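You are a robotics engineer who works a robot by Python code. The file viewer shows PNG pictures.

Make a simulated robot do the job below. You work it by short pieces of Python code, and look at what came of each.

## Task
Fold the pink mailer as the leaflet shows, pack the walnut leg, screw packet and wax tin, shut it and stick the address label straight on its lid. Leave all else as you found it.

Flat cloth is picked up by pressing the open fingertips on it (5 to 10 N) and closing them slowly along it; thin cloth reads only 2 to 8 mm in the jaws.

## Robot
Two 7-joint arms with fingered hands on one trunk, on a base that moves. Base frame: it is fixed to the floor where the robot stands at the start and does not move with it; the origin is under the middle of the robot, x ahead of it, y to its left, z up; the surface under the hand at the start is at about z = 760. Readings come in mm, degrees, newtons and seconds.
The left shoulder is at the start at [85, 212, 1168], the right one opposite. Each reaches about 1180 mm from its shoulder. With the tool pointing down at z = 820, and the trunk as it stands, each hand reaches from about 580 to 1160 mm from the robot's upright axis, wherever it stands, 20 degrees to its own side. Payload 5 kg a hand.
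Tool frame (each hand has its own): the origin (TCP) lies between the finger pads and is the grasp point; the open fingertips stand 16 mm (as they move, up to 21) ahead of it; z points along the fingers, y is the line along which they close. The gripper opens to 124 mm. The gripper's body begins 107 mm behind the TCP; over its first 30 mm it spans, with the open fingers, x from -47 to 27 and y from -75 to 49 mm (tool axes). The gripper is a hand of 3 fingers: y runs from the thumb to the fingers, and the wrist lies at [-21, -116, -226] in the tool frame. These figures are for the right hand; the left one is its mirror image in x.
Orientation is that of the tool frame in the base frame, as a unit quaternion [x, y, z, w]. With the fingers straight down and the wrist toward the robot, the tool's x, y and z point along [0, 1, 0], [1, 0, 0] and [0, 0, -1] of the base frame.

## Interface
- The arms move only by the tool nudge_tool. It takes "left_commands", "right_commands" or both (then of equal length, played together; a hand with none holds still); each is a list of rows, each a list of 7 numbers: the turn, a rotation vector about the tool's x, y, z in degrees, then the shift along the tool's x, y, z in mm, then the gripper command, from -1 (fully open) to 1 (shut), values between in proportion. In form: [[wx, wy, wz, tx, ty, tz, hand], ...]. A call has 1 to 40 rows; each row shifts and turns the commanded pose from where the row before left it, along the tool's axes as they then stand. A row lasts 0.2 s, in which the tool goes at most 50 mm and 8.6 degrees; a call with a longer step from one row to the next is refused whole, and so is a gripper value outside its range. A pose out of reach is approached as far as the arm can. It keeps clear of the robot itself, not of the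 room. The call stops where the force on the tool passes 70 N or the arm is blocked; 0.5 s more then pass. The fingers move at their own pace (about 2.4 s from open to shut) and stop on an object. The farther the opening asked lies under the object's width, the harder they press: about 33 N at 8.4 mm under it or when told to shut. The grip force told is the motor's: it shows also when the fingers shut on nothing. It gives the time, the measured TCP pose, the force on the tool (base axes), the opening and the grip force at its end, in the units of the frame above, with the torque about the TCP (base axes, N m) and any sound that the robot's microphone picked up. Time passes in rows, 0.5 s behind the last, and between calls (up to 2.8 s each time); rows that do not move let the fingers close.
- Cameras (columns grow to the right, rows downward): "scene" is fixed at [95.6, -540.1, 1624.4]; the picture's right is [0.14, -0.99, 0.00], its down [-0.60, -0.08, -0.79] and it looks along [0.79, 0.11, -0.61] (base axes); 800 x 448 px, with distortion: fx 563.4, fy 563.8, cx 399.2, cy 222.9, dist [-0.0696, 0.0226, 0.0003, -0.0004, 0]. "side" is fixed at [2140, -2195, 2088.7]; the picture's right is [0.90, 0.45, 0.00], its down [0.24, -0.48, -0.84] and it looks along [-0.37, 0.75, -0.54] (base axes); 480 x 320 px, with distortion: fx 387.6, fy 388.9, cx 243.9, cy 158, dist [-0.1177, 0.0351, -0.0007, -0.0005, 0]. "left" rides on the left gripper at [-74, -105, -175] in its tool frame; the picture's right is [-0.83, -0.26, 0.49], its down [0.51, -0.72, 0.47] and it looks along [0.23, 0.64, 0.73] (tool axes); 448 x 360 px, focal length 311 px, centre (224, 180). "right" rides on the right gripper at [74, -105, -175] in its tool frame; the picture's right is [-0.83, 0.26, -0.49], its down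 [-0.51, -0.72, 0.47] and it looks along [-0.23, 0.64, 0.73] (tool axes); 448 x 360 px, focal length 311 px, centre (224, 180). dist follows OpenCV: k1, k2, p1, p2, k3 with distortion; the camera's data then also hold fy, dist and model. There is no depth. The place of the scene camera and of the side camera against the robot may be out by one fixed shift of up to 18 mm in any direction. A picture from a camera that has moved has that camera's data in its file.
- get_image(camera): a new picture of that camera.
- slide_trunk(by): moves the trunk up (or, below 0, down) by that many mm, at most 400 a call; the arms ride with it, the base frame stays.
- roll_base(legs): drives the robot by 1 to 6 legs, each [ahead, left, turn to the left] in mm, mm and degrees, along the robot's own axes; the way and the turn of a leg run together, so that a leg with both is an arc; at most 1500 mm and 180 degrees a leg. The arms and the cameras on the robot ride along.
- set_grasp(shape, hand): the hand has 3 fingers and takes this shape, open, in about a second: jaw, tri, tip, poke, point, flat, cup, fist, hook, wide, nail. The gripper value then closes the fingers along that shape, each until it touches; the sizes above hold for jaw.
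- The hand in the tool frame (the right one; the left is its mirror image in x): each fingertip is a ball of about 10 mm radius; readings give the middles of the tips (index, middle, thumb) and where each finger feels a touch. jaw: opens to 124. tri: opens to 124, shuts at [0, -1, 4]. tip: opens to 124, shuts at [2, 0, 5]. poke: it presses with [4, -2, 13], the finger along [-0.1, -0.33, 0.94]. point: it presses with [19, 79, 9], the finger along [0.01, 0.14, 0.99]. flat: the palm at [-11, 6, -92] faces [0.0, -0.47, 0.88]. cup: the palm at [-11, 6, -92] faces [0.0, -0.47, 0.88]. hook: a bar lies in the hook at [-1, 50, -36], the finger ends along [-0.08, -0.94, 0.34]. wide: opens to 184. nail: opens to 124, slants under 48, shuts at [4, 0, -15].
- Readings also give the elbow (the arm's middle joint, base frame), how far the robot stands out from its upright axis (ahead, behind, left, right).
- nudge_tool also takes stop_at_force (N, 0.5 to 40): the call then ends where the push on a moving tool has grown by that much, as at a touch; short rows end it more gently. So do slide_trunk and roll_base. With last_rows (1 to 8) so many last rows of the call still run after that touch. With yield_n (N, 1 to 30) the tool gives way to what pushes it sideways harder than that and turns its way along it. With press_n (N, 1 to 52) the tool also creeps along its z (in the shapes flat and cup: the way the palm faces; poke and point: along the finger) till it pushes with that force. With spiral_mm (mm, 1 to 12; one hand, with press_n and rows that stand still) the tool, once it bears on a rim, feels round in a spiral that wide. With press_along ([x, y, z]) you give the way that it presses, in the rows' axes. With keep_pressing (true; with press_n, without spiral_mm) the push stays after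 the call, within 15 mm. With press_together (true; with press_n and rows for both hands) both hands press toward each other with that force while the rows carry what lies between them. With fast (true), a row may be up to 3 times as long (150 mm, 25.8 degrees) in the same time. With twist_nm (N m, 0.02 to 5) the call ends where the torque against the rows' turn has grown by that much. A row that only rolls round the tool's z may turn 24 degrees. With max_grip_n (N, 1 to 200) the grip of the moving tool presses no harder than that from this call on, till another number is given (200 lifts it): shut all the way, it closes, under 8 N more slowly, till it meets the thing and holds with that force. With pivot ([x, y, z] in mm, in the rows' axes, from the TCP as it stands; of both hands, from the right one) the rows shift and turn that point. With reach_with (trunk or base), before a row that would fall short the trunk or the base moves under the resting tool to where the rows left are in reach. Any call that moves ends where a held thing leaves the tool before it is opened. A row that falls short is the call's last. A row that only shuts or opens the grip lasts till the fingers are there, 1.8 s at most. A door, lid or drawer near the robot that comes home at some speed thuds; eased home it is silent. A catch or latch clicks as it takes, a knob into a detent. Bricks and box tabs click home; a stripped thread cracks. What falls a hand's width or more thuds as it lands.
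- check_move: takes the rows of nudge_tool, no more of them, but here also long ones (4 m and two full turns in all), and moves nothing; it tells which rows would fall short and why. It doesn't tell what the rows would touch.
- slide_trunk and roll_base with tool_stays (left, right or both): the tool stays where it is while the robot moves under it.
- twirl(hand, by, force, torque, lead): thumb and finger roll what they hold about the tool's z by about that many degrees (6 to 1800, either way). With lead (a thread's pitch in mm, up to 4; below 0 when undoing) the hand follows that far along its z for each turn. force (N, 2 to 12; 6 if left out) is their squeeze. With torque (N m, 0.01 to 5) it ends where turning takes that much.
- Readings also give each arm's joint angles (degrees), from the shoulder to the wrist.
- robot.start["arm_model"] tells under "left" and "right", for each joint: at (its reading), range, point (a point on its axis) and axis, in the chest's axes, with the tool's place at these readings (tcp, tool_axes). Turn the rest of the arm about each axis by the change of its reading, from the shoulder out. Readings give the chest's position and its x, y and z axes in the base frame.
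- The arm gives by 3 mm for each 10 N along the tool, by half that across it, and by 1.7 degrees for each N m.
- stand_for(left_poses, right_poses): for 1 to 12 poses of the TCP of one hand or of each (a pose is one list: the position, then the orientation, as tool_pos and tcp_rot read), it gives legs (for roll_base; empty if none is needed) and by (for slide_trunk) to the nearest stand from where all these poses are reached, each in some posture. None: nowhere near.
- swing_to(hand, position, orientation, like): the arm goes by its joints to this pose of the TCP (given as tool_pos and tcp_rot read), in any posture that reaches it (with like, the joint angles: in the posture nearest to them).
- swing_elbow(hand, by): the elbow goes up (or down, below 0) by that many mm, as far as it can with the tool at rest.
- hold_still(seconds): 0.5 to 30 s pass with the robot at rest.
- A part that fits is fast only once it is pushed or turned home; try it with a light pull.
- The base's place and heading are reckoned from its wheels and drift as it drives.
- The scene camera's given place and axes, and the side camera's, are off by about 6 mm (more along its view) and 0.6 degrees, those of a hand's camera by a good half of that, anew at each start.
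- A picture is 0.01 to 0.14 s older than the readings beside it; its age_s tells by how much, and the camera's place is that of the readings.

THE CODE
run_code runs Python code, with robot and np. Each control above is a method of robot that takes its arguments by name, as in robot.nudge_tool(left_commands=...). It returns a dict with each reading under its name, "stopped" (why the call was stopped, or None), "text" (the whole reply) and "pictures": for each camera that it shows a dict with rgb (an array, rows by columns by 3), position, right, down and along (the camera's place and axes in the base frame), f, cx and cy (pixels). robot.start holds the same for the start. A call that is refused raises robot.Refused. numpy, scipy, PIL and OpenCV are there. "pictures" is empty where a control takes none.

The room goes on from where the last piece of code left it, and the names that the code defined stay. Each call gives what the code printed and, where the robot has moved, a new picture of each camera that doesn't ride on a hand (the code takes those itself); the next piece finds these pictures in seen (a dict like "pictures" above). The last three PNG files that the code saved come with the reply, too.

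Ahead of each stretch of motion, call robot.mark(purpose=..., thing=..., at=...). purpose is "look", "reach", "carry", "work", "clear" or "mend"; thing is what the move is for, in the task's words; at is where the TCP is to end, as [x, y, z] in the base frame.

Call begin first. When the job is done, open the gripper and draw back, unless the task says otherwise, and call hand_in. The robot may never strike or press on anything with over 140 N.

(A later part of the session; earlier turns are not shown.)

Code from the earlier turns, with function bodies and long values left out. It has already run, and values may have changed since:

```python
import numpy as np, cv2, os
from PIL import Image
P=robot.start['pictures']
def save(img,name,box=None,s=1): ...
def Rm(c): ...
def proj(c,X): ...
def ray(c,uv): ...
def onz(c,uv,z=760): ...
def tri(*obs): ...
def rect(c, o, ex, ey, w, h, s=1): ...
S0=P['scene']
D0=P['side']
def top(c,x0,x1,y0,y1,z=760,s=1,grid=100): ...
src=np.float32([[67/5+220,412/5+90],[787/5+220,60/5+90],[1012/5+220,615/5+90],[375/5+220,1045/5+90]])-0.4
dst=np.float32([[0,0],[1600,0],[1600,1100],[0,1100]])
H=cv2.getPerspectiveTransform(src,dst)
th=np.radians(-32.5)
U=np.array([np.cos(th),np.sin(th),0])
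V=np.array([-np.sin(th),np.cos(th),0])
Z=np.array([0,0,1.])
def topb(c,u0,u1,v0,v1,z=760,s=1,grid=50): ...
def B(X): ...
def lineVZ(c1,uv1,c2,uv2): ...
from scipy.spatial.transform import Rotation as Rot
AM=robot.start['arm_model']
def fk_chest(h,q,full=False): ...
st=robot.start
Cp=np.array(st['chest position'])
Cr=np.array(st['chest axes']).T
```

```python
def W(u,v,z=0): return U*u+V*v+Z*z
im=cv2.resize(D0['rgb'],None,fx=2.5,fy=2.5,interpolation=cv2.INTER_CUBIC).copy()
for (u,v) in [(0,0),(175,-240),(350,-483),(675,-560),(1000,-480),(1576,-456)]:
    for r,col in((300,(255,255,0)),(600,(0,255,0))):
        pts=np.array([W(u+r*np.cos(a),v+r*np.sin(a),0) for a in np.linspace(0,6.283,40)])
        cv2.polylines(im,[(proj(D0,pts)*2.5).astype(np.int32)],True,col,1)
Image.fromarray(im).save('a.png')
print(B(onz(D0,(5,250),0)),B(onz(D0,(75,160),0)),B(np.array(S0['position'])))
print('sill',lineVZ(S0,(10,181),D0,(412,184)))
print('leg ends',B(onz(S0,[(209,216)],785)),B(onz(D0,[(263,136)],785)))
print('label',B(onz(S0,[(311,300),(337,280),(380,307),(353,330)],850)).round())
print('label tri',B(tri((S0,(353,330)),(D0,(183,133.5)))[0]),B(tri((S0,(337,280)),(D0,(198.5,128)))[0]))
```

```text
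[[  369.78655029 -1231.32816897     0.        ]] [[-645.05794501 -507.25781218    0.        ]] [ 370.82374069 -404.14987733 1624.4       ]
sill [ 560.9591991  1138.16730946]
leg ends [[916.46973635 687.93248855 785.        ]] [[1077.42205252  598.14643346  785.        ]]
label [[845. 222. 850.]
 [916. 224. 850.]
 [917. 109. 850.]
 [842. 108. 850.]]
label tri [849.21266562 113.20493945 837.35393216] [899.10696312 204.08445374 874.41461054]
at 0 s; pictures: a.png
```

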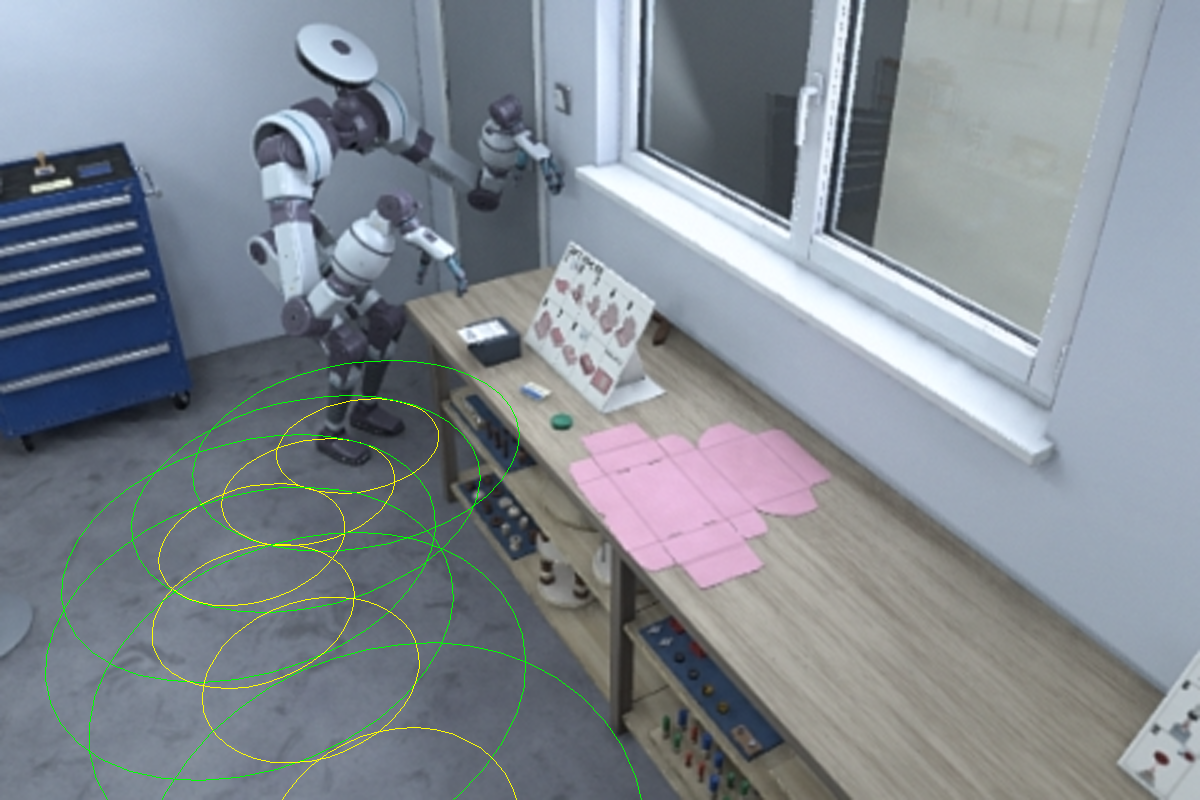

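```python
def show(r,keys=None):
    print(r['text'] if keys is None else {k:r.get(k) for k in keys})
def arc_leg(pose,target):
    # pose,target = x,y,heading(deg); body-frame twist
    a=np.radians(pose[2]);d=np.array(target[:2])-np.array(pose[:2])
    dl=np.array([d[0]*np.cos(a)+d[1]*np.sin(a),-d[0]*np.sin(a)+d[1]*np.cos(a)])
    w=np.radians(target[2]-pose[2])
    if abs(w)>1e-6:
        M=np.array([[np.sin(w),-(1-np.cos(w))],[1-np.cos(w),np.sin(w)]])/w
        dl=np.linalg.solve(M,dl)
    return [float(dl[0]),float(dl[1]),float(np.degrees(w))]
robot.mark(purpose='reach',thing='pink mailer',at=[1450,-750,980])
r=robot.slide_trunk(by=100);show(r)
p1=list(W(330,-470)[:2])+[0];p2=list(W(1020,-480)[:2])+[53.2]
legs=[arc_leg(r['robot x, y, heading'],p1),arc_leg(p1,p2)]
print(legs,p2)
r=robot.roll_base(legs=legs);show(r)
def pics(*cams):
    return [robot.get_image(camera=c)['pictures'][c] for c in cams]
L1,R1=pics('left','right')
save(L1,'a.png',None,2.5);save(R1,'b.png',None,2.5)
```

```text
time: 1.2
left_tool_pos: [616.4, 312.2, 1025.0]
left_tcp_rot: [0.707, 0.707, 0.003, -0.001]
left_ft_force: [-0.1, -0.3, 0.2]
left_ft_torque: [-0.03, 0.0, -0.02]
left_gripper_width: 123.7
left_grip_force: 0.1
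left_shape: jaw
left_fingertips: [[-9.2, 71.8, 4.4], [16.0, 71.6, 4.7], [0.2, -72.5, 1.8]]
left_joint angles: [60.2, 40.3, -2.8, 131.9, 43.7, -113.5, 29.8]
left_elbow: [294.7, 515.9, 906.1]
right_tool_pos: [631.7, -237.9, 929.0]
right_tcp_rot: [0.707, 0.707, 0.003, 0.002]
right_ft_force: [-0.7, 0.5, -0.4]
right_ft_torque: [0.0, 0.0, 0.0]
right_gripper_width: 123.6
right_grip_force: 0.0
right_shape: jaw
right_fingertips: [[8.8, 71.0, 4.2], [-16.7, 72.2, 5.0], [-0.2, -71.5, 2.1]]
right_joint angles: [51.9, 25.7, -7.1, 131.9, 24.1, -110.2, 23.4]
right_elbow: [274.7, -415.3, 813.1]
the left forearm leant on something, up to 54 N
trunk travel left (down, up): [-398.0, 165.0]
robot x, y, heading: [-3.2, -2.1, 0.0]
stands out: [727.0, 273.0, 613.0, 499.0]
chest position: [60.1, 0.1, 1212.6]
chest axes: [[0.868, 0.0005, -0.4966], [-0.0003, 1.0, 0.0006], [0.4966, -0.0004, 0.868]]
stops so far: 1
stopped: the arm was blocked (left forearm on something outside, left, 1.02 m up); the commanded pose is now the measured one
[[28.988361195245073, -571.6028502865081, 0.0], [358.50307095574937, -619.2051185528159, 53.2]] [np.float64(602.3554627226679), np.float64(-952.8734945039455), 53.2]
time: 12.6
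left_tool_pos: [725.3, -279.6, 1024.4]
left_tcp_rot: [0.318, 0.948, 0.002, -0.002]
left_ft_force: [0.2, -0.3, -0.3]
left_ft_torque: [0.01, 0.0, -0.02]
left_gripper_width: 123.7
left_grip_force: 0.0
left_shape: jaw
left_fingertips: [[-9.2, 71.8, 4.4], [16.0, 71.6, 4.7], [0.2, -72.5, 1.8]]
left_joint angles: [60.3, 40.3, -2.8, 131.9, 43.7, -113.5, 29.8]
left_elbow: [365.9, -412.7, 906.6]
right_tool_pos: [1174.5, -598.7, 928.4]
right_tcp_rot: [0.318, 0.948, 0.005, 0.001]
right_ft_force: [-0.7, -0.4, 0.5]
right_ft_torque: [0.0, -0.01, -0.03]
right_gripper_width: 123.6
right_grip_force: 0.1
right_shape: jaw
right_fingertips: [[8.8, 71.0, 4.2], [-16.7, 72.2, 5.0], [-0.2, -71.5, 2.1]]
right_joint angles: [51.9, 25.7, -7.0, 132.0, 24.1, -110.3, 23.4]
right_elbow: [1097.0, -991.3, 817.4]
the left forearm leant on something, up to 11 N
trunk travel left (down, up): [-398.0, 166.0]
robot x, y, heading: [600.9, -959.9, 52.8]
stands out: [728.0, 272.0, 613.0, 499.0]
chest position: [639.6, -911.3, 1212.1]
chest axes: [[0.5228, 0.692, -0.4979], [-0.7978, 0.6029, 0.0002], [0.3003, 0.3972, 0.8672]]
stops so far: 1
cut short: leg 2
at 13 s; pictures: scene, side, a.png, b.png
```

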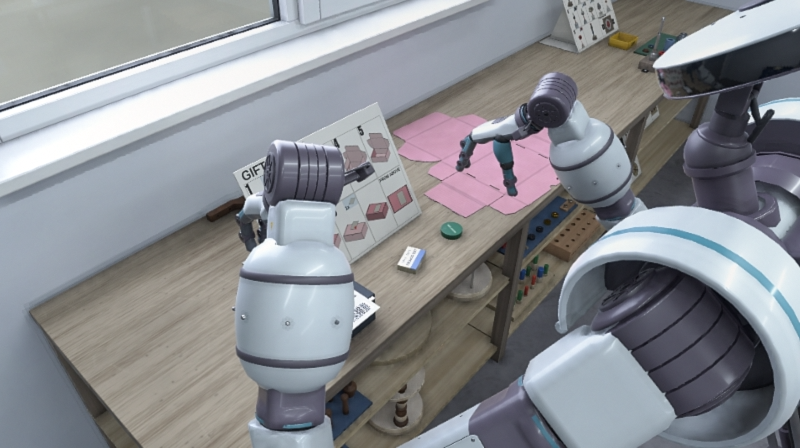

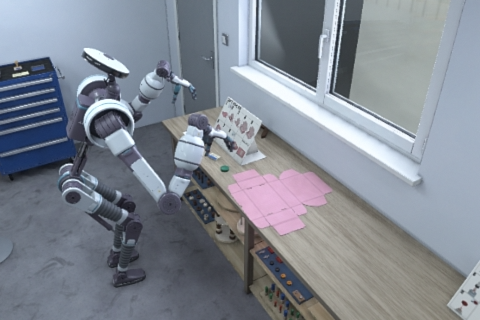

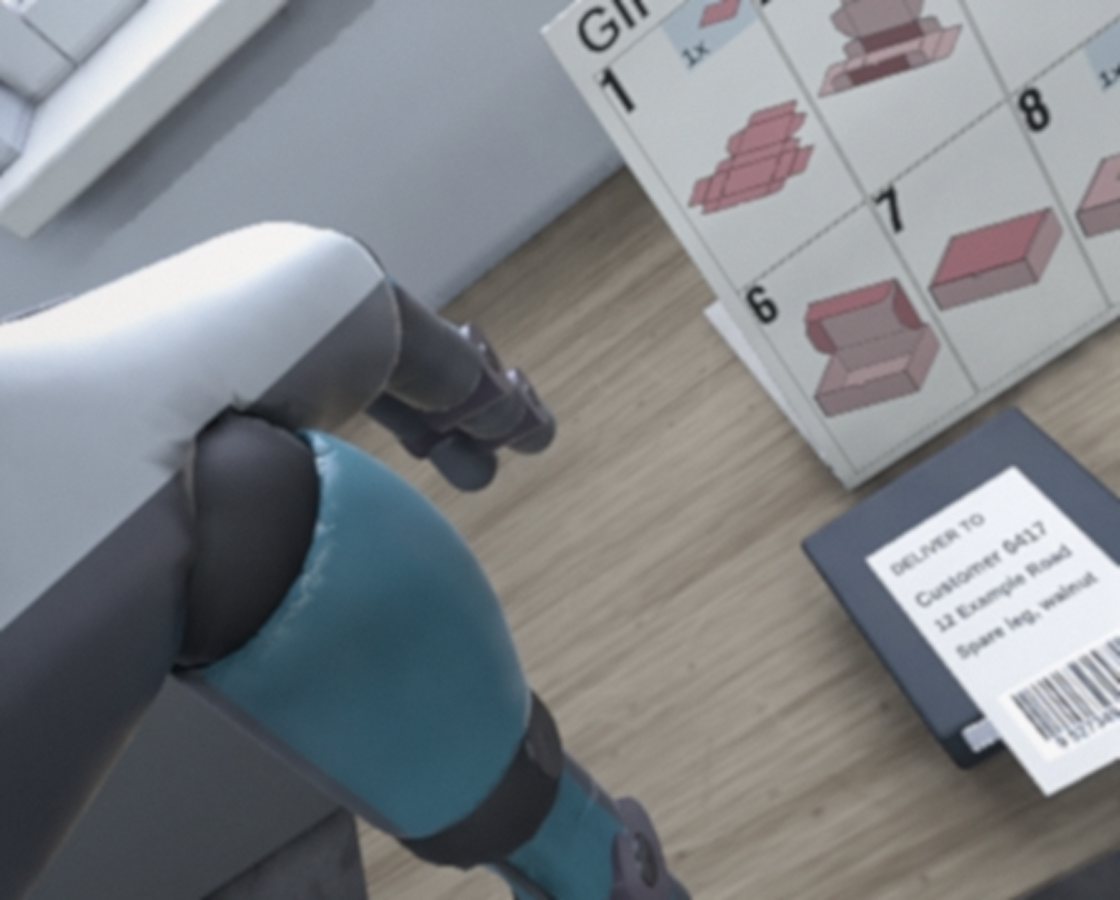

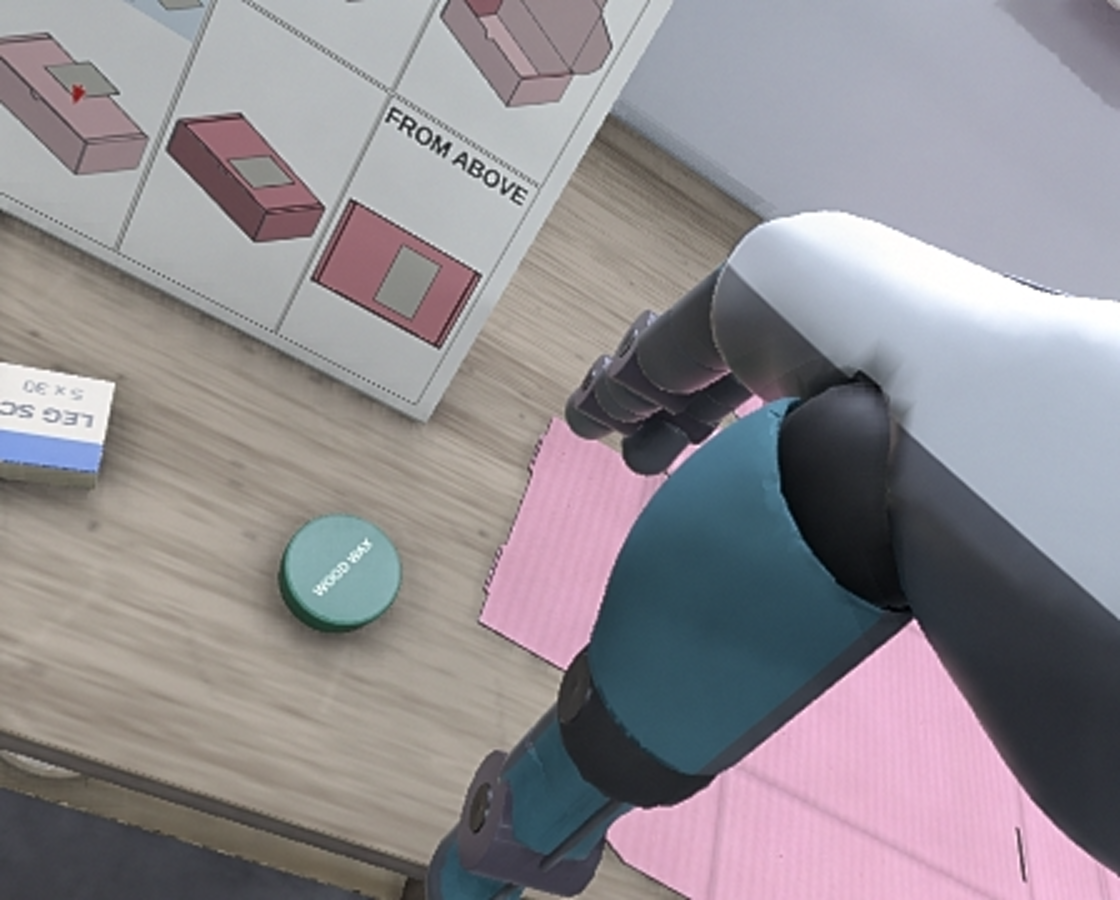

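```python
a=cv2.resize(D0['rgb'][10:130,150:270],None,fx=5,fy=5,interpolation=cv2.INTER_CUBIC)
b=cv2.resize(seen['side']['rgb'][10:130,150:270],None,fx=5,fy=5,interpolation=cv2.INTER_CUBIC)
Image.fromarray(np.hstack([a,b])).save('a.png')
from scipy.optimize import least_squares
state=r
def ik(h,p,R,Cp,Cr,q0,w=0.02,qref=None):
    lo,hi=np.array(AM[h]['range']).T
    pc=Cr.T@(np.array(p)-Cp);Rc=Cr.T@R
    qref=np.array(q0) if qref is None else np.array(qref)
    def f(q):
        pp,RR=fk_chest(h,q)
        return np.r_[pp-pc,Rot.from_matrix(RR@Rc.T).as_rotvec()*200,w*(q-qref)]
    s=least_squares(f,np.clip(q0,lo+1.1,hi-1.1),bounds=(lo+1,hi-1))
    e=f(s.x);return s.x,np.linalg.norm(e[:3]),np.degrees(np.linalg.norm(e[3:6])/200)
def ori(yaw=0,pitch=0,roll=0):
    # in a frame X right, Y ahead, Z up. yaw: + turns the tool's y to the left; pitch: + fingers point ahead(+y); roll: + fingers point to the right
    R0=np.array([[-1,0,0],[0,1,0],[0,0,-1.]]).T
    return Rot.from_euler('z',yaw,degrees=True).as_matrix()@Rot.from_euler('y',-roll,degrees=True).as_matrix()@Rot.from_euler('x',pitch,degrees=True).as_matrix()@R0
# robot-local test: box frame -> robot frame
Q=np.array([[0,1,0],[-1,0,0],[0,0,1.]])
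Cp_l=np.array([63.3,2,1212.6]);Cr_l=np.array([[0.868,0,-0.4966],[0,1,0],[0.4966,0,0.868]]).T
for D in (700,760):
  print('D',D)
  for name,h,pos,o in [('front edge','right',(70,-140,0),(0,20,0)),('front up','right',(70,-40,70),(0,20,0)),('wing far','right',(140,290,0),(0,-20,0)),('wing far y30','right',(140,290,0),(30,-20,0)),('back up','right',(140,20,200),(0,0,0)),
     ('side','right',(280,0,0),(90,20,0)),('side in','right',(100,0,40),(90,0,0)),('side in','right',(100,0,40),(90,-20,0)),('press','left',(-60,0,15),(-60,0,0)),('press0','left',(-80,0,15),(0,0,0))]:
    p=Q@np.array(pos)+[D,0,765];q,ep,er=ik(h,p,Q@ori(*o),Cp_l,Cr_l,state[h+'_joint angles'])
    el=Cp_l+Cr_l@fk_chest(h,q,True)[2][3]
    print(name,q.round(),round(ep,1),round(er,1),'elbow',el.round())
```

```text
D 700
front edge [ 26.  21. -33. 136. -19. -75.  39.] 0.0 0.0 elbow [  80. -364.  748.]
front up [ 41.  17. -29. 130. -10. -83.  34.] 0.0 0.0 elbow [ 203. -336.  757.]
wing far [ 92.   3. -19.  35.  16. -79.   9.] 0.0 0.0 elbow [ 519. -219. 1008.]
wing far y30 [ 96.   2. -17.  26.  23. -76. -25.] 0.1 0.0 elbow [ 532. -212. 1041.]
back up [  66.   17.  -18.  120.   17. -112.   26.] 0.0 0.0 elbow [ 381. -336.  850.]
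side [  56.   18.   10.   83.   74. -112.  -78.] 0.0 0.0 elbow [ 310. -363.  810.]
side in [  61.   16.  -15.   97.   61. -105.  -56.] 0.0 0.0 elbow [ 347. -330.  822.]
side in [  67.   18.  -28.   97.   50. -110.  -49.] 0.0 0.0 elbow [ 385. -338.  854.]
press [ 58.  23. -26. 106.  51. -84. -22.] 0.0 0.0 elbow [318. 382. 821.]
press0 [ 54.  21. -33. 116.  10. -93.  38.] 0.0 0.0 elbow [296. 370. 803.]
D 760
front edge [ 32.  19. -30. 130. -15. -74.  37.] 0.0 0.0 elbow [ 128. -348.  746.]
front up [ 46.  16. -28. 122.  -7. -80.  32.] 0.0 0.0 elbow [ 244. -323.  766.]
wing far [104.  -2. -17.   9.  14. -61.   5.] 14.5 4.8 elbow [ 550. -185. 1105.]
wing far y30 [104.  -1. -14.   9.  21. -61. -29.] 20.0 6.8 elbow [ 550. -192. 1106.]
back up [  70.   15.  -19.  110.   16. -108.   24.] 0.0 0.0 elbow [ 406. -326.  870.]
side [  63.   17.    8.   71.   70. -110.  -83.] 0.0 0.0 elbow [ 362. -358.  843.]
side in [  67.   13.  -15.   86.   59. -104.  -61.] 0.0 0.0 elbow [ 388. -309.  848.]
side in [  72.   15.  -28.   86.   48. -108.  -54.] 0.0 0.0 elbow [ 419. -313.  878.]
press [ 63.  19. -26.  96.  51. -84. -27.] 0.0 0.0 elbow [356. 357. 836.]
press0 [ 59.  19. -33. 107.  12. -90.  36.] 0.0 0.0 elbow [331. 352. 818.]
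at 13 s; pictures: a.png
```

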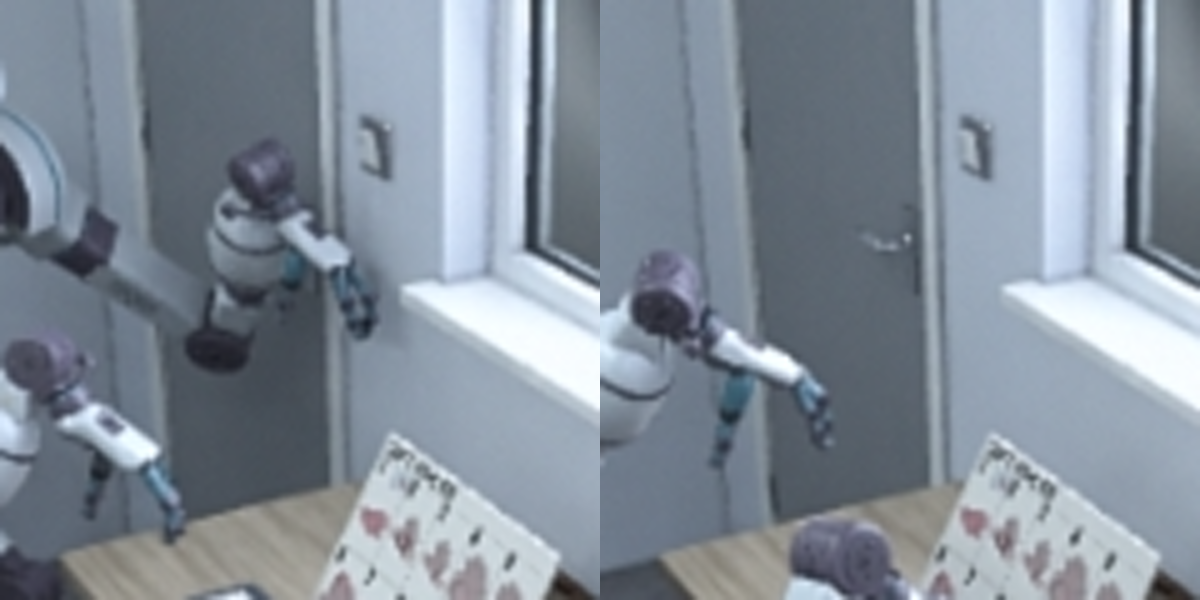

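```python
def px(uv,s,box=(0,0)): return (np.array(uv,float)+0.5)/s-0.5+np.array(box[:2])
for z in(760,770):
    print(z,'inner wall corners',B(onz(R1,px([(553,418),(480,622),(1021,855)],2.5),z)).round(),'leaflet BR',B(onz(R1,px((427,421),2.5),z)).round(),'BL',B(onz(L1,px((850,489),2.5),z)).round())
    print('  scene',B(onz(S0,px([(221,521),(430,637),(818,331)],5,(380,90)),z)).round(),B(onz(S0,px([(1012,615)],5,(220,90)),z)).round(),'R0 BL',B(onz(P['right'],px((1347-896,227),2),z)).round())
print('BL tri',B(tri((L1,px((850,489),2.5)),(P['right'],px((1347-896,227),2)))[0]))
print('corner tri',B(tri((R1,px((480,622),2.5)),(S0,px((430,637),5,(380,90))))[0]),B(tri((R1,px((553,418),2.5)),(S0,px((221,521),5,(380,90))))[0]))
```

```text
760 inner wall corners [[1352.  340.  760.]
 [1343.  195.  760.]
 [1736.  197.  760.]] leaflet BR [[1281.  293.  760.]] BL [[870. 278. 760.]]
  scene [[1371.  361.  760.]
 [1358.  214.  760.]
 [1762.  213.  760.]] [[1301.  311.  760.]] R0 BL [[878. 294. 760.]]
770 inner wall corners [[1349.  330.  770.]
 [1339.  190.  770.]
 [1721.  192.  770.]] leaflet BR [[1280.  285.  770.]] BL [[869. 272. 770.]]
  scene [[1359.  352.  770.]
 [1347.  207.  770.]
 [1746.  206.  770.]] [[1290.  303.  770.]] R0 BL [[866. 289. 770.]]
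BL tri [869.89928006 284.36815287 763.10422252]
corner tri [1335.84805673  193.20206287  778.57410496] [1349.99161433  339.38741548  772.17207521]
at 13 s; pictures: none, as the robot has not moved
```

```python
def chk(r):
    global state
    state=r
    if r.get('stopped'): print('STOPPED:',r['stopped'])
    for ln in r['text'].split('\n'):
        if any(w in ln for w in('leant','sound','short','touch','struck','click','thud','heard','left the','slip')): print('>>',ln)
    return r
p3=list(W(1578,-432)[:2])+[53.2]
robot.mark(purpose='reach',thing='pink mailer',at=[1650,-850,928])
r=chk(robot.roll_base(legs=[arc_leg(state['robot x, y, heading'],p3)]));show(r)
L2,R2,S2,D2=pics('left','right','scene','side')
save(L2,'a.png',None,2.5);save(R2,'b.png',None,2.5)
```

```text
time: 18.0
left_tool_pos: [1227.7, -534.2, 1025.8]
left_tcp_rot: [0.317, 0.948, 0.001, -0.002]
left_ft_force: [-0.1, 0.0, -0.3]
left_ft_torque: [0.03, -0.03, 0.01]
left_gripper_width: 123.7
left_grip_force: 0.1
left_shape: jaw
left_fingertips: [[-9.2, 71.8, 4.4], [16.0, 71.6, 4.7], [0.2, -72.5, 1.8]]
left_joint angles: [60.3, 40.3, -2.8, 131.9, 43.7, -113.5, 29.8]
left_elbow: [867.9, -668.8, 902.8]
right_tool_pos: [1678.1, -853.4, 928.6]
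right_tcp_rot: [0.317, 0.949, 0.004, 0.0]
right_ft_force: [-0.6, -0.5, -0.5]
right_ft_torque: [-0.01, 0.0, -0.02]
right_gripper_width: 123.6
right_grip_force: 0.2
right_shape: jaw
right_fingertips: [[8.8, 71.0, 4.2], [-16.7, 72.2, 5.0], [-0.2, -71.5, 2.1]]
right_joint angles: [51.9, 25.7, -7.0, 132.0, 24.1, -110.3, 23.4]
right_elbow: [1607.4, -1247.5, 814.5]
trunk travel left (down, up): [-398.0, 166.0]
robot x, y, heading: [1109.7, -1213.2, 52.9]
stands out: [728.0, 272.0, 613.0, 499.0]
chest position: [1144.1, -1166.8, 1211.9]
chest axes: [[0.5214, 0.6932, -0.4977], [-0.7992, 0.601, -0.0002], [0.299, 0.3979, 0.8674]]
stops so far: 1
at 18 s; pictures: scene, side, a.png, b.png
```

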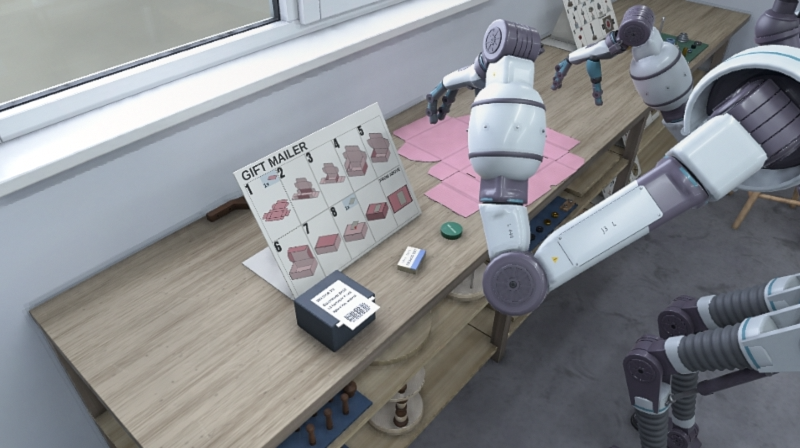

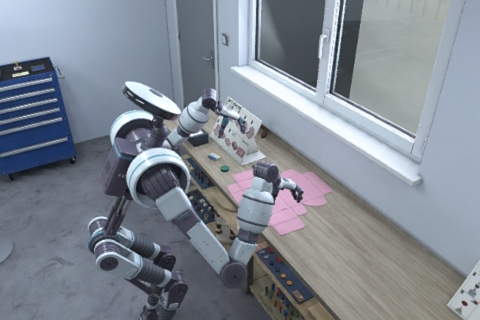

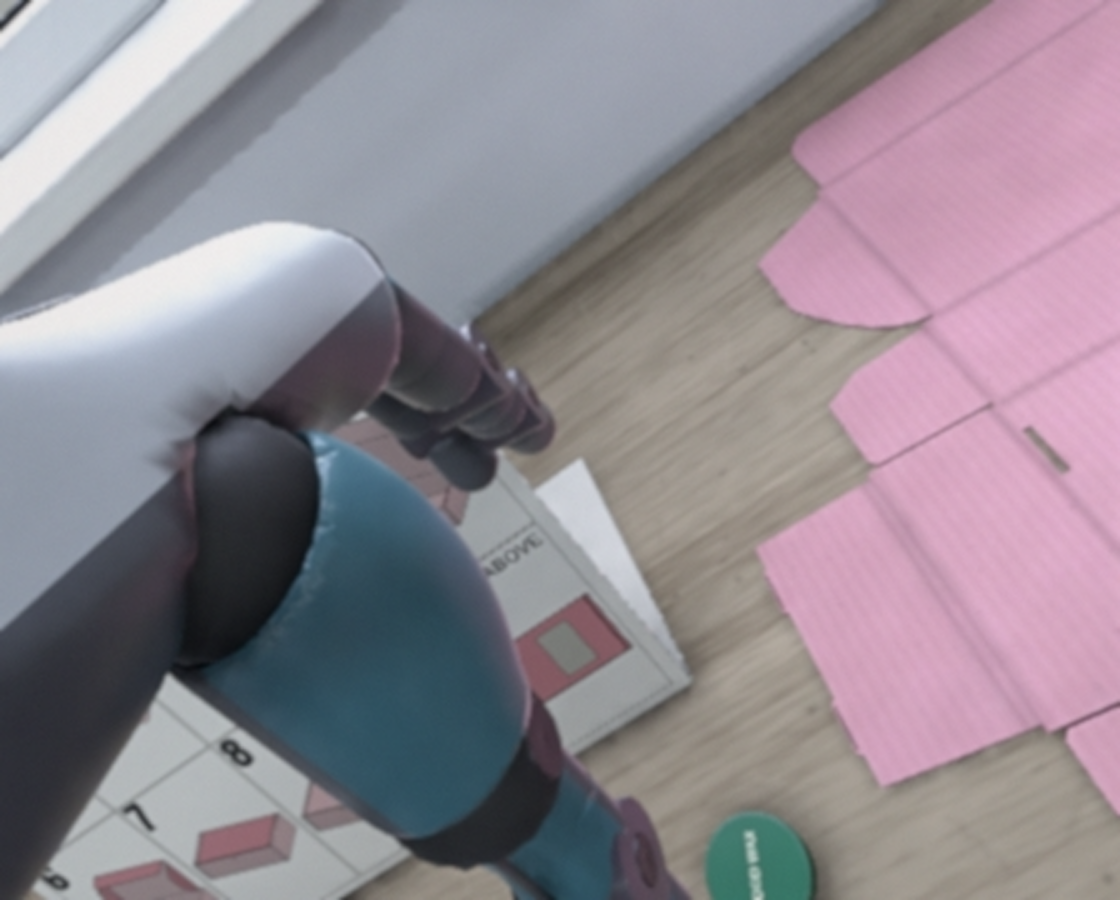

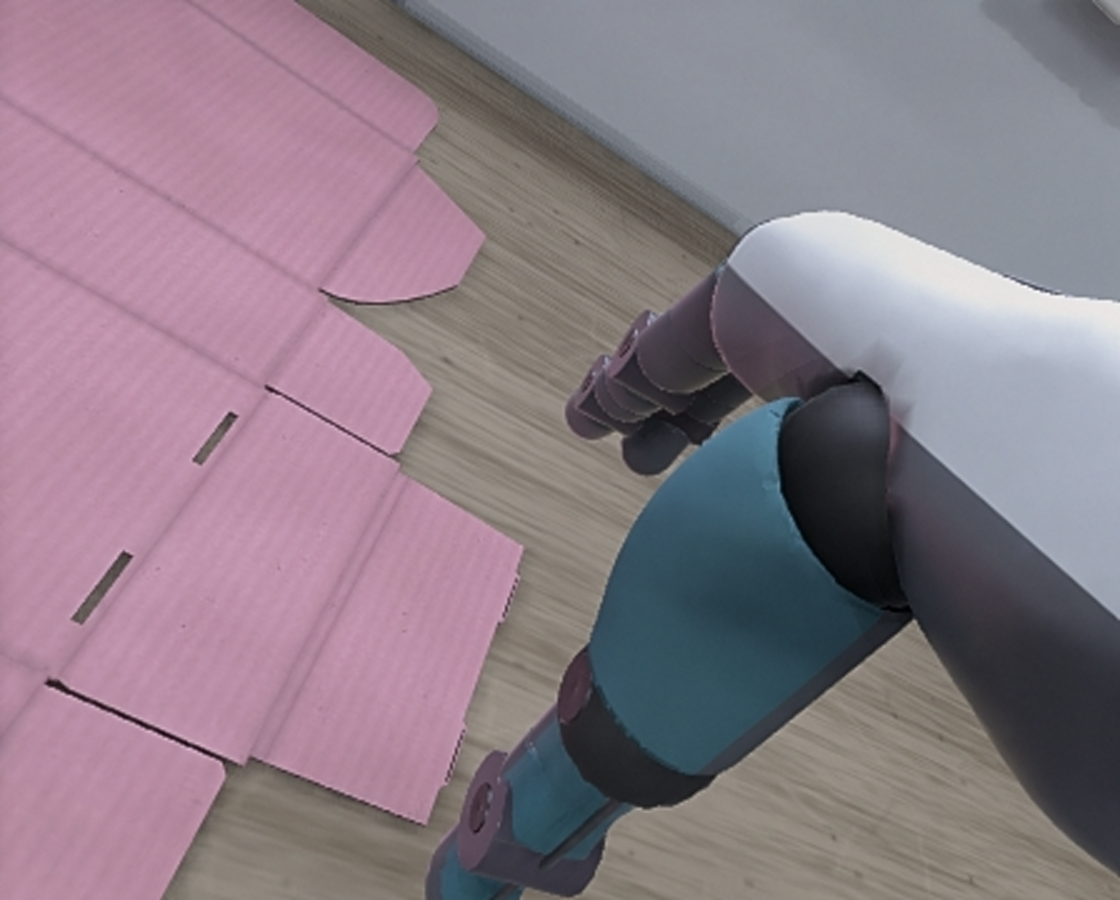

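```python
class Fr:
    def __init__(s,o,ang):
        s.o=np.array(o,float);s.ang=ang;s.R=Rot.from_euler('z',ang,degrees=True).as_matrix()
    def w(s,p): return np.array(p,float)@s.R.T+s.o
    def l(s,p): return (np.array(p,float)-s.o)@s.R
F=Fr(W(1629,246,762),-36.8)
def topf(c,x0,x1,y0,y1,z=0,s=2,grid=50,fr=None):
    fr=fr or F
    im=rect(c,fr.w([x0,y1,z]),fr.R[:,0],-fr.R[:,1],x1-x0,y1-y0,s).copy()
    for x in range(int(np.ceil(x0/grid)*grid),x1,grid):
        cv2.putText(im,str(x),(int((x-x0)*s)-12,12),0,0.4,(0,0,255))
        for y in range(int(np.ceil(y0/grid)*grid),y1,grid):
            cv2.circle(im,(int((x-x0)*s),int((y1-y)*s)),1,(0,0,255),-1)
    for y in range(int(np.ceil(y0/grid)*grid),y1,grid):
        cv2.putText(im,str(y),(0,int((y1-y)*s)+4),0,0.4,(0,0,255))
    return im
Image.fromarray(topf(L2,-330,330,-200,420)).save('a.png')
Image.fromarray(topf(R2,-330,330,-200,420)).save('b.png')
```

```text
at 18 s; pictures: a.png, b.png
```

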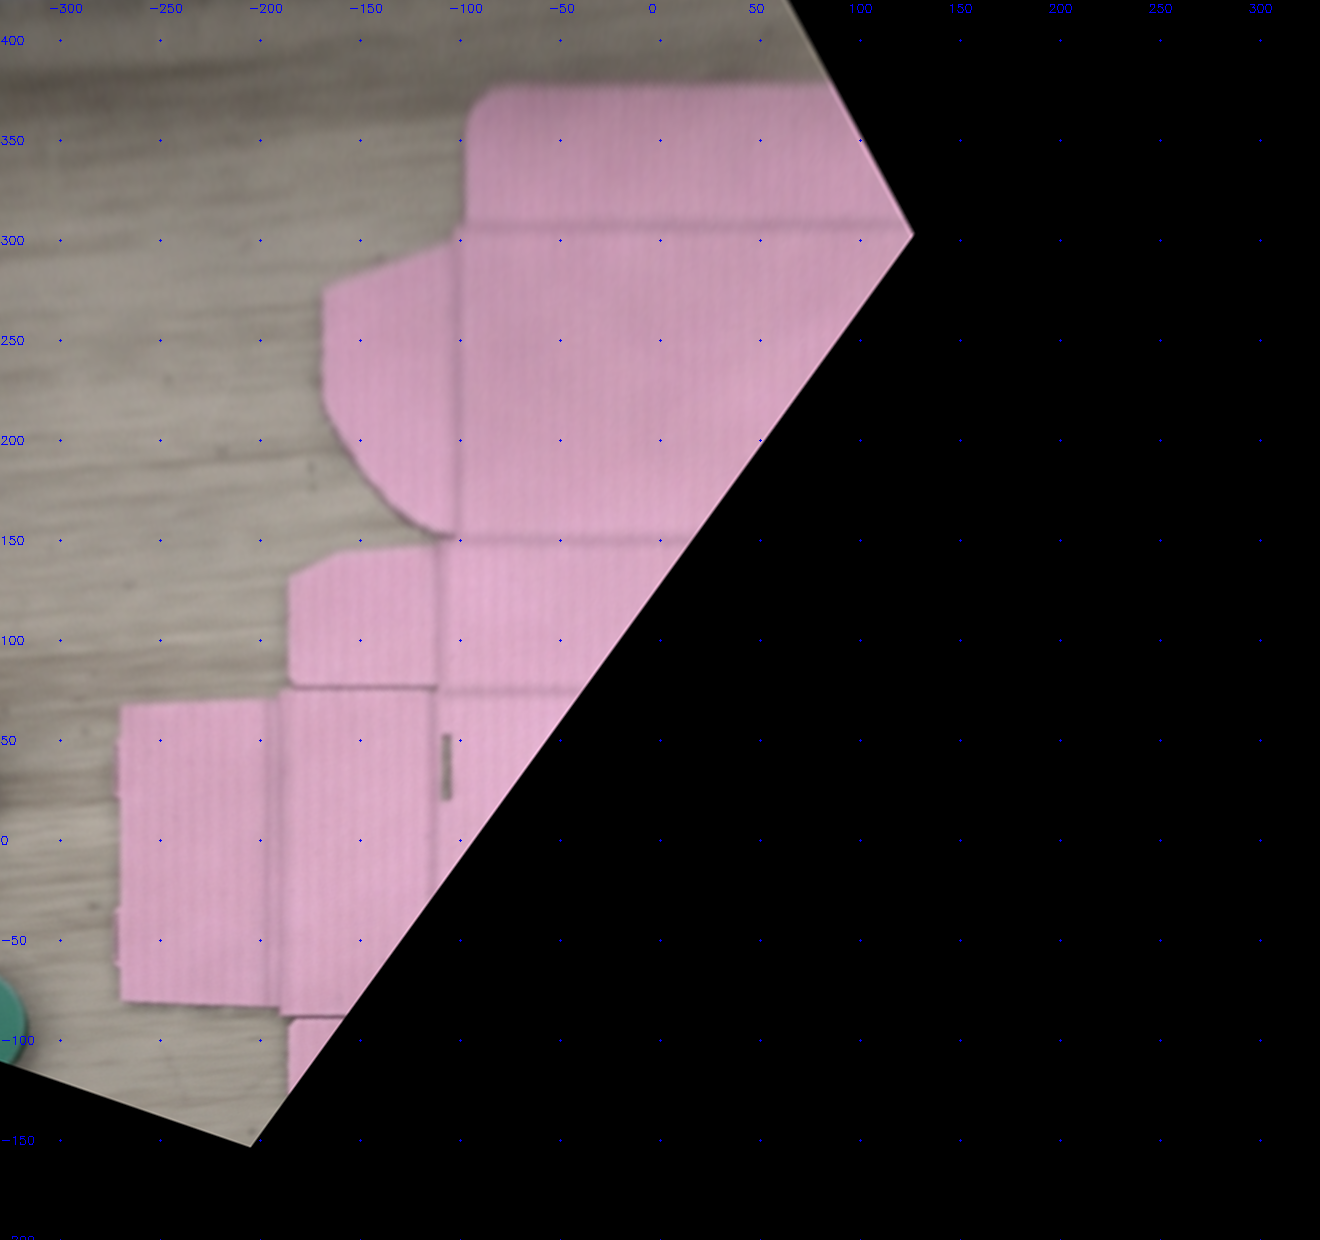

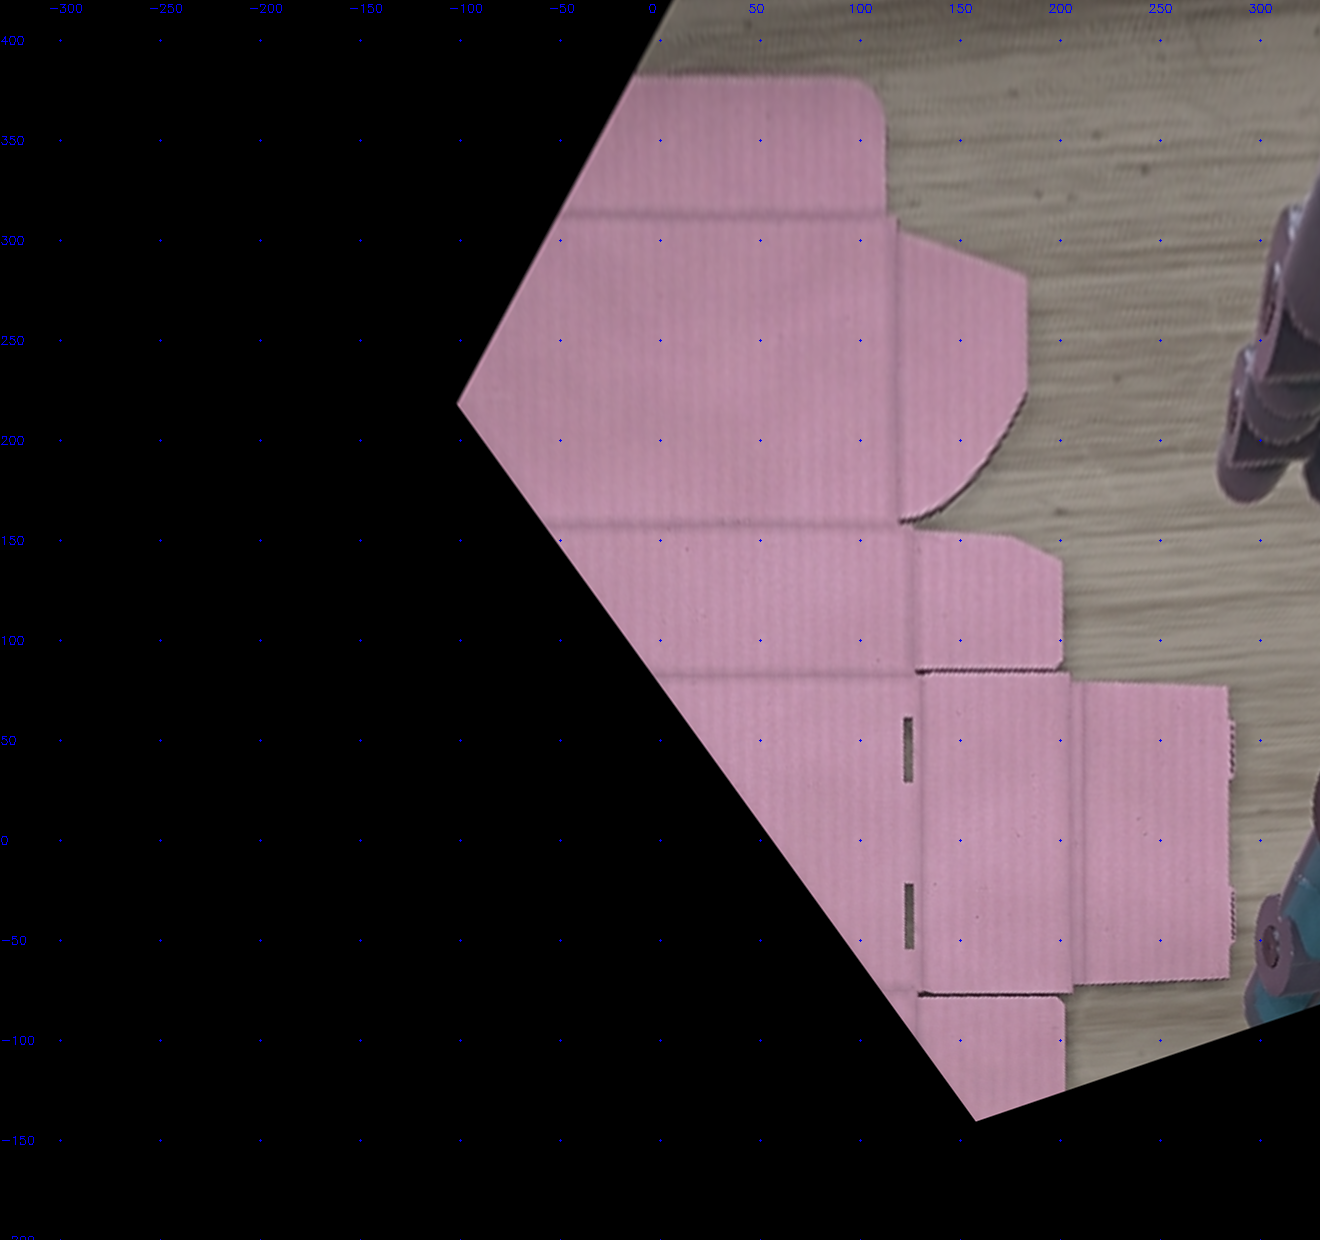

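```python
F=Fr(F.w([8,-1,0]),-36.8)
def mpose(h,r=None):
    r=r or state
    return np.array(r[h+'_tool_pos'],float),Rot.from_quat(r[h+'_tcp_rot']).as_matrix()
cmd={h:mpose(h) for h in('left','right')}
grip={'left':-1.,'right':-1.}
def gw(w,full=124): return float(np.clip(1-2*w/full,-1,1))
def seg(p0,R0,p1,R1,n):
    rv=Rot.from_matrix(R0.T@R1).as_rotvec()
    return [(p0+(p1-p0)*t,R0@Rot.from_rotvec(rv*t).as_matrix()) for t in np.arange(1,n+1)/n]
def path(h,wps,step=35,rstep=7,start=None):
    # wps: list of (pos(base),R(base)[,grip[,n]]) -> list of (p,R,g)
    p,R=(start or cmd[h])[:2];g=grip[h];out=[]
    for w in wps:
        p1=np.array(w[0],float);R1=w[1];g1=w[2] if len(w)>2 and w[2] is not None else g
        n=max(1,int(np.ceil(max(np.linalg.norm(p1-p)/step,np.degrees(Rot.from_matrix(R.T@R1).magnitude())/rstep)-1e-6)))
        if len(w)>3: n=max(n,w[3])
        out+=[(a,b,g1) for a,b in seg(p,R,p1,R1,n)]
        p,R,g=p1,R1,g1
    return out
def rows_of(h,ps):
    p,R=cmd[h];rows=[]
    for a,b,g in ps:
        rows.append([float(x) for x in np.r_[np.degrees(Rot.from_matrix(R.T@b).as_rotvec()),R.T@(a-p),g]]);p,R=a,b
    return rows
def brief(r,hs=('left','right')):
    for h in hs:
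        p,R=mpose(h,r)
        e=np.degrees(Rot.from_matrix(R.T@cmd[h][1]).magnitude())
        print(h,'pos',F.l(p).round(1),'cmd',F.l(cmd[h][0]).round(1),'rot err %.1f'%e,'F',(np.array(r[h+'_ft_force'])@F.R).round(1),'w',r[h+'_gripper_width'],'gf',r[h+'_grip_force'],'q',np.round(r[h+'_joint angles']).astype(int).tolist())
def play(left=None,right=None,quiet=False,**kw):
    ps={h:list(v) for h,v in(('left',left),('right',right)) if v}
    n=max(len(v) for v in ps.values())
    for h in ps: ps[h]+=[ps[h][-1]]*(n-len(ps[h]))
    for i in range(0,n,40):
        args={h+'_commands':rows_of(h,v[i:i+40]) for h,v in ps.items()}
        r=chk(robot.nudge_tool(**args,**kw))
        for h,v in ps.items():
            a,b,g=v[i:i+40][-1];cmd[h]=(a,b);grip[h]=g
            if r.get('stopped') or kw.get('press_n') or kw.get('yield_n') or 'short' in r['text']: cmd[h]=mpose(h,r)
        if r.get('stopped'): break
    if not quiet: brief(r)
    return r
def test(left=None,right=None):
    ps={h:list(v) for h,v in(('left',left),('right',right)) if v}
    n=max(len(v) for v in ps.values())
    for h in ps: ps[h]+=[ps[h][-1]]*(n-len(ps[h]))
    k=int(np.ceil(n/40));idx=list(range(n-1,-1,-k))[::-1]
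    r=robot.check_move(**{h+'_commands':rows_of(h,[v[i] for i in idx]) for h,v in ps.items()})
    print('check(%d rows):'%n,r['text'])
def O(*a,**k): return F.R@ori(*a,**k)
def tips(h,r=None):
    r=r or state;p,R=mpose(h,r);return F.l(p+np.array(r[h+'_fingertips'])@R.T)
robot.mark(purpose='reach',thing='pink mailer',at=list(F.w([-60,0,15])))
r=chk(robot.set_grasp(shape='poke',hand='left'))
r=chk(robot.set_grasp(shape='nail',hand='right'));show(r)
L3,R3,S3=pics('left','right','scene')
save(L3,'a.png',None,2);save(R3,'b.png',None,2);save(S3,'c.png',(400,0,680,160),4)
```

```text
time: 20.5
left_tool_pos: [1228.1, -534.3, 1025.7]
left_tcp_rot: [0.318, 0.948, 0.001, -0.002]
left_ft_force: [0.2, -0.2, 0.2]
left_ft_torque: [0.0, -0.02, -0.01]
left_gripper_width: 0.0
left_grip_force: 0.1
left_shape: poke
left_fingertips: [[-3.6, 2.9, 4.3], [12.8, -3.8, -57.0], [-9.2, -3.4, -49.6]]
left_joint angles: [60.3, 40.3, -2.8, 131.9, 43.7, -113.5, 29.8]
left_elbow: [867.9, -668.8, 902.8]
right_tool_pos: [1678.5, -853.6, 928.5]
right_tcp_rot: [0.317, 0.948, 0.005, 0.001]
right_ft_force: [0.3, 0.1, -0.4]
right_ft_torque: [0.0, -0.02, -0.02]
right_gripper_width: 116.5
right_grip_force: 0.0
right_shape: nail
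right_fingertips: [[-0.9, 70.9, 3.5], [-12.9, -3.6, -50.4], [-0.2, -71.5, 2.1]]
right_joint angles: [51.9, 25.7, -7.0, 132.0, 24.1, -110.3, 23.4]
right_elbow: [1606.6, -1244.2, 813.9]
trunk travel left (down, up): [-398.0, 166.0]
robot x, y, heading: [1109.8, -1213.2, 52.9]
stands out: [715.0, 272.0, 613.0, 499.0]
chest position: [1144.4, -1166.9, 1211.9]
chest axes: [[0.5213, 0.6932, -0.4977], [-0.7992, 0.6011, 0.0], [0.2992, 0.3978, 0.8673]]
stops so far: 1
at 21 s; pictures: scene, side, a.png, b.png, c.png
```

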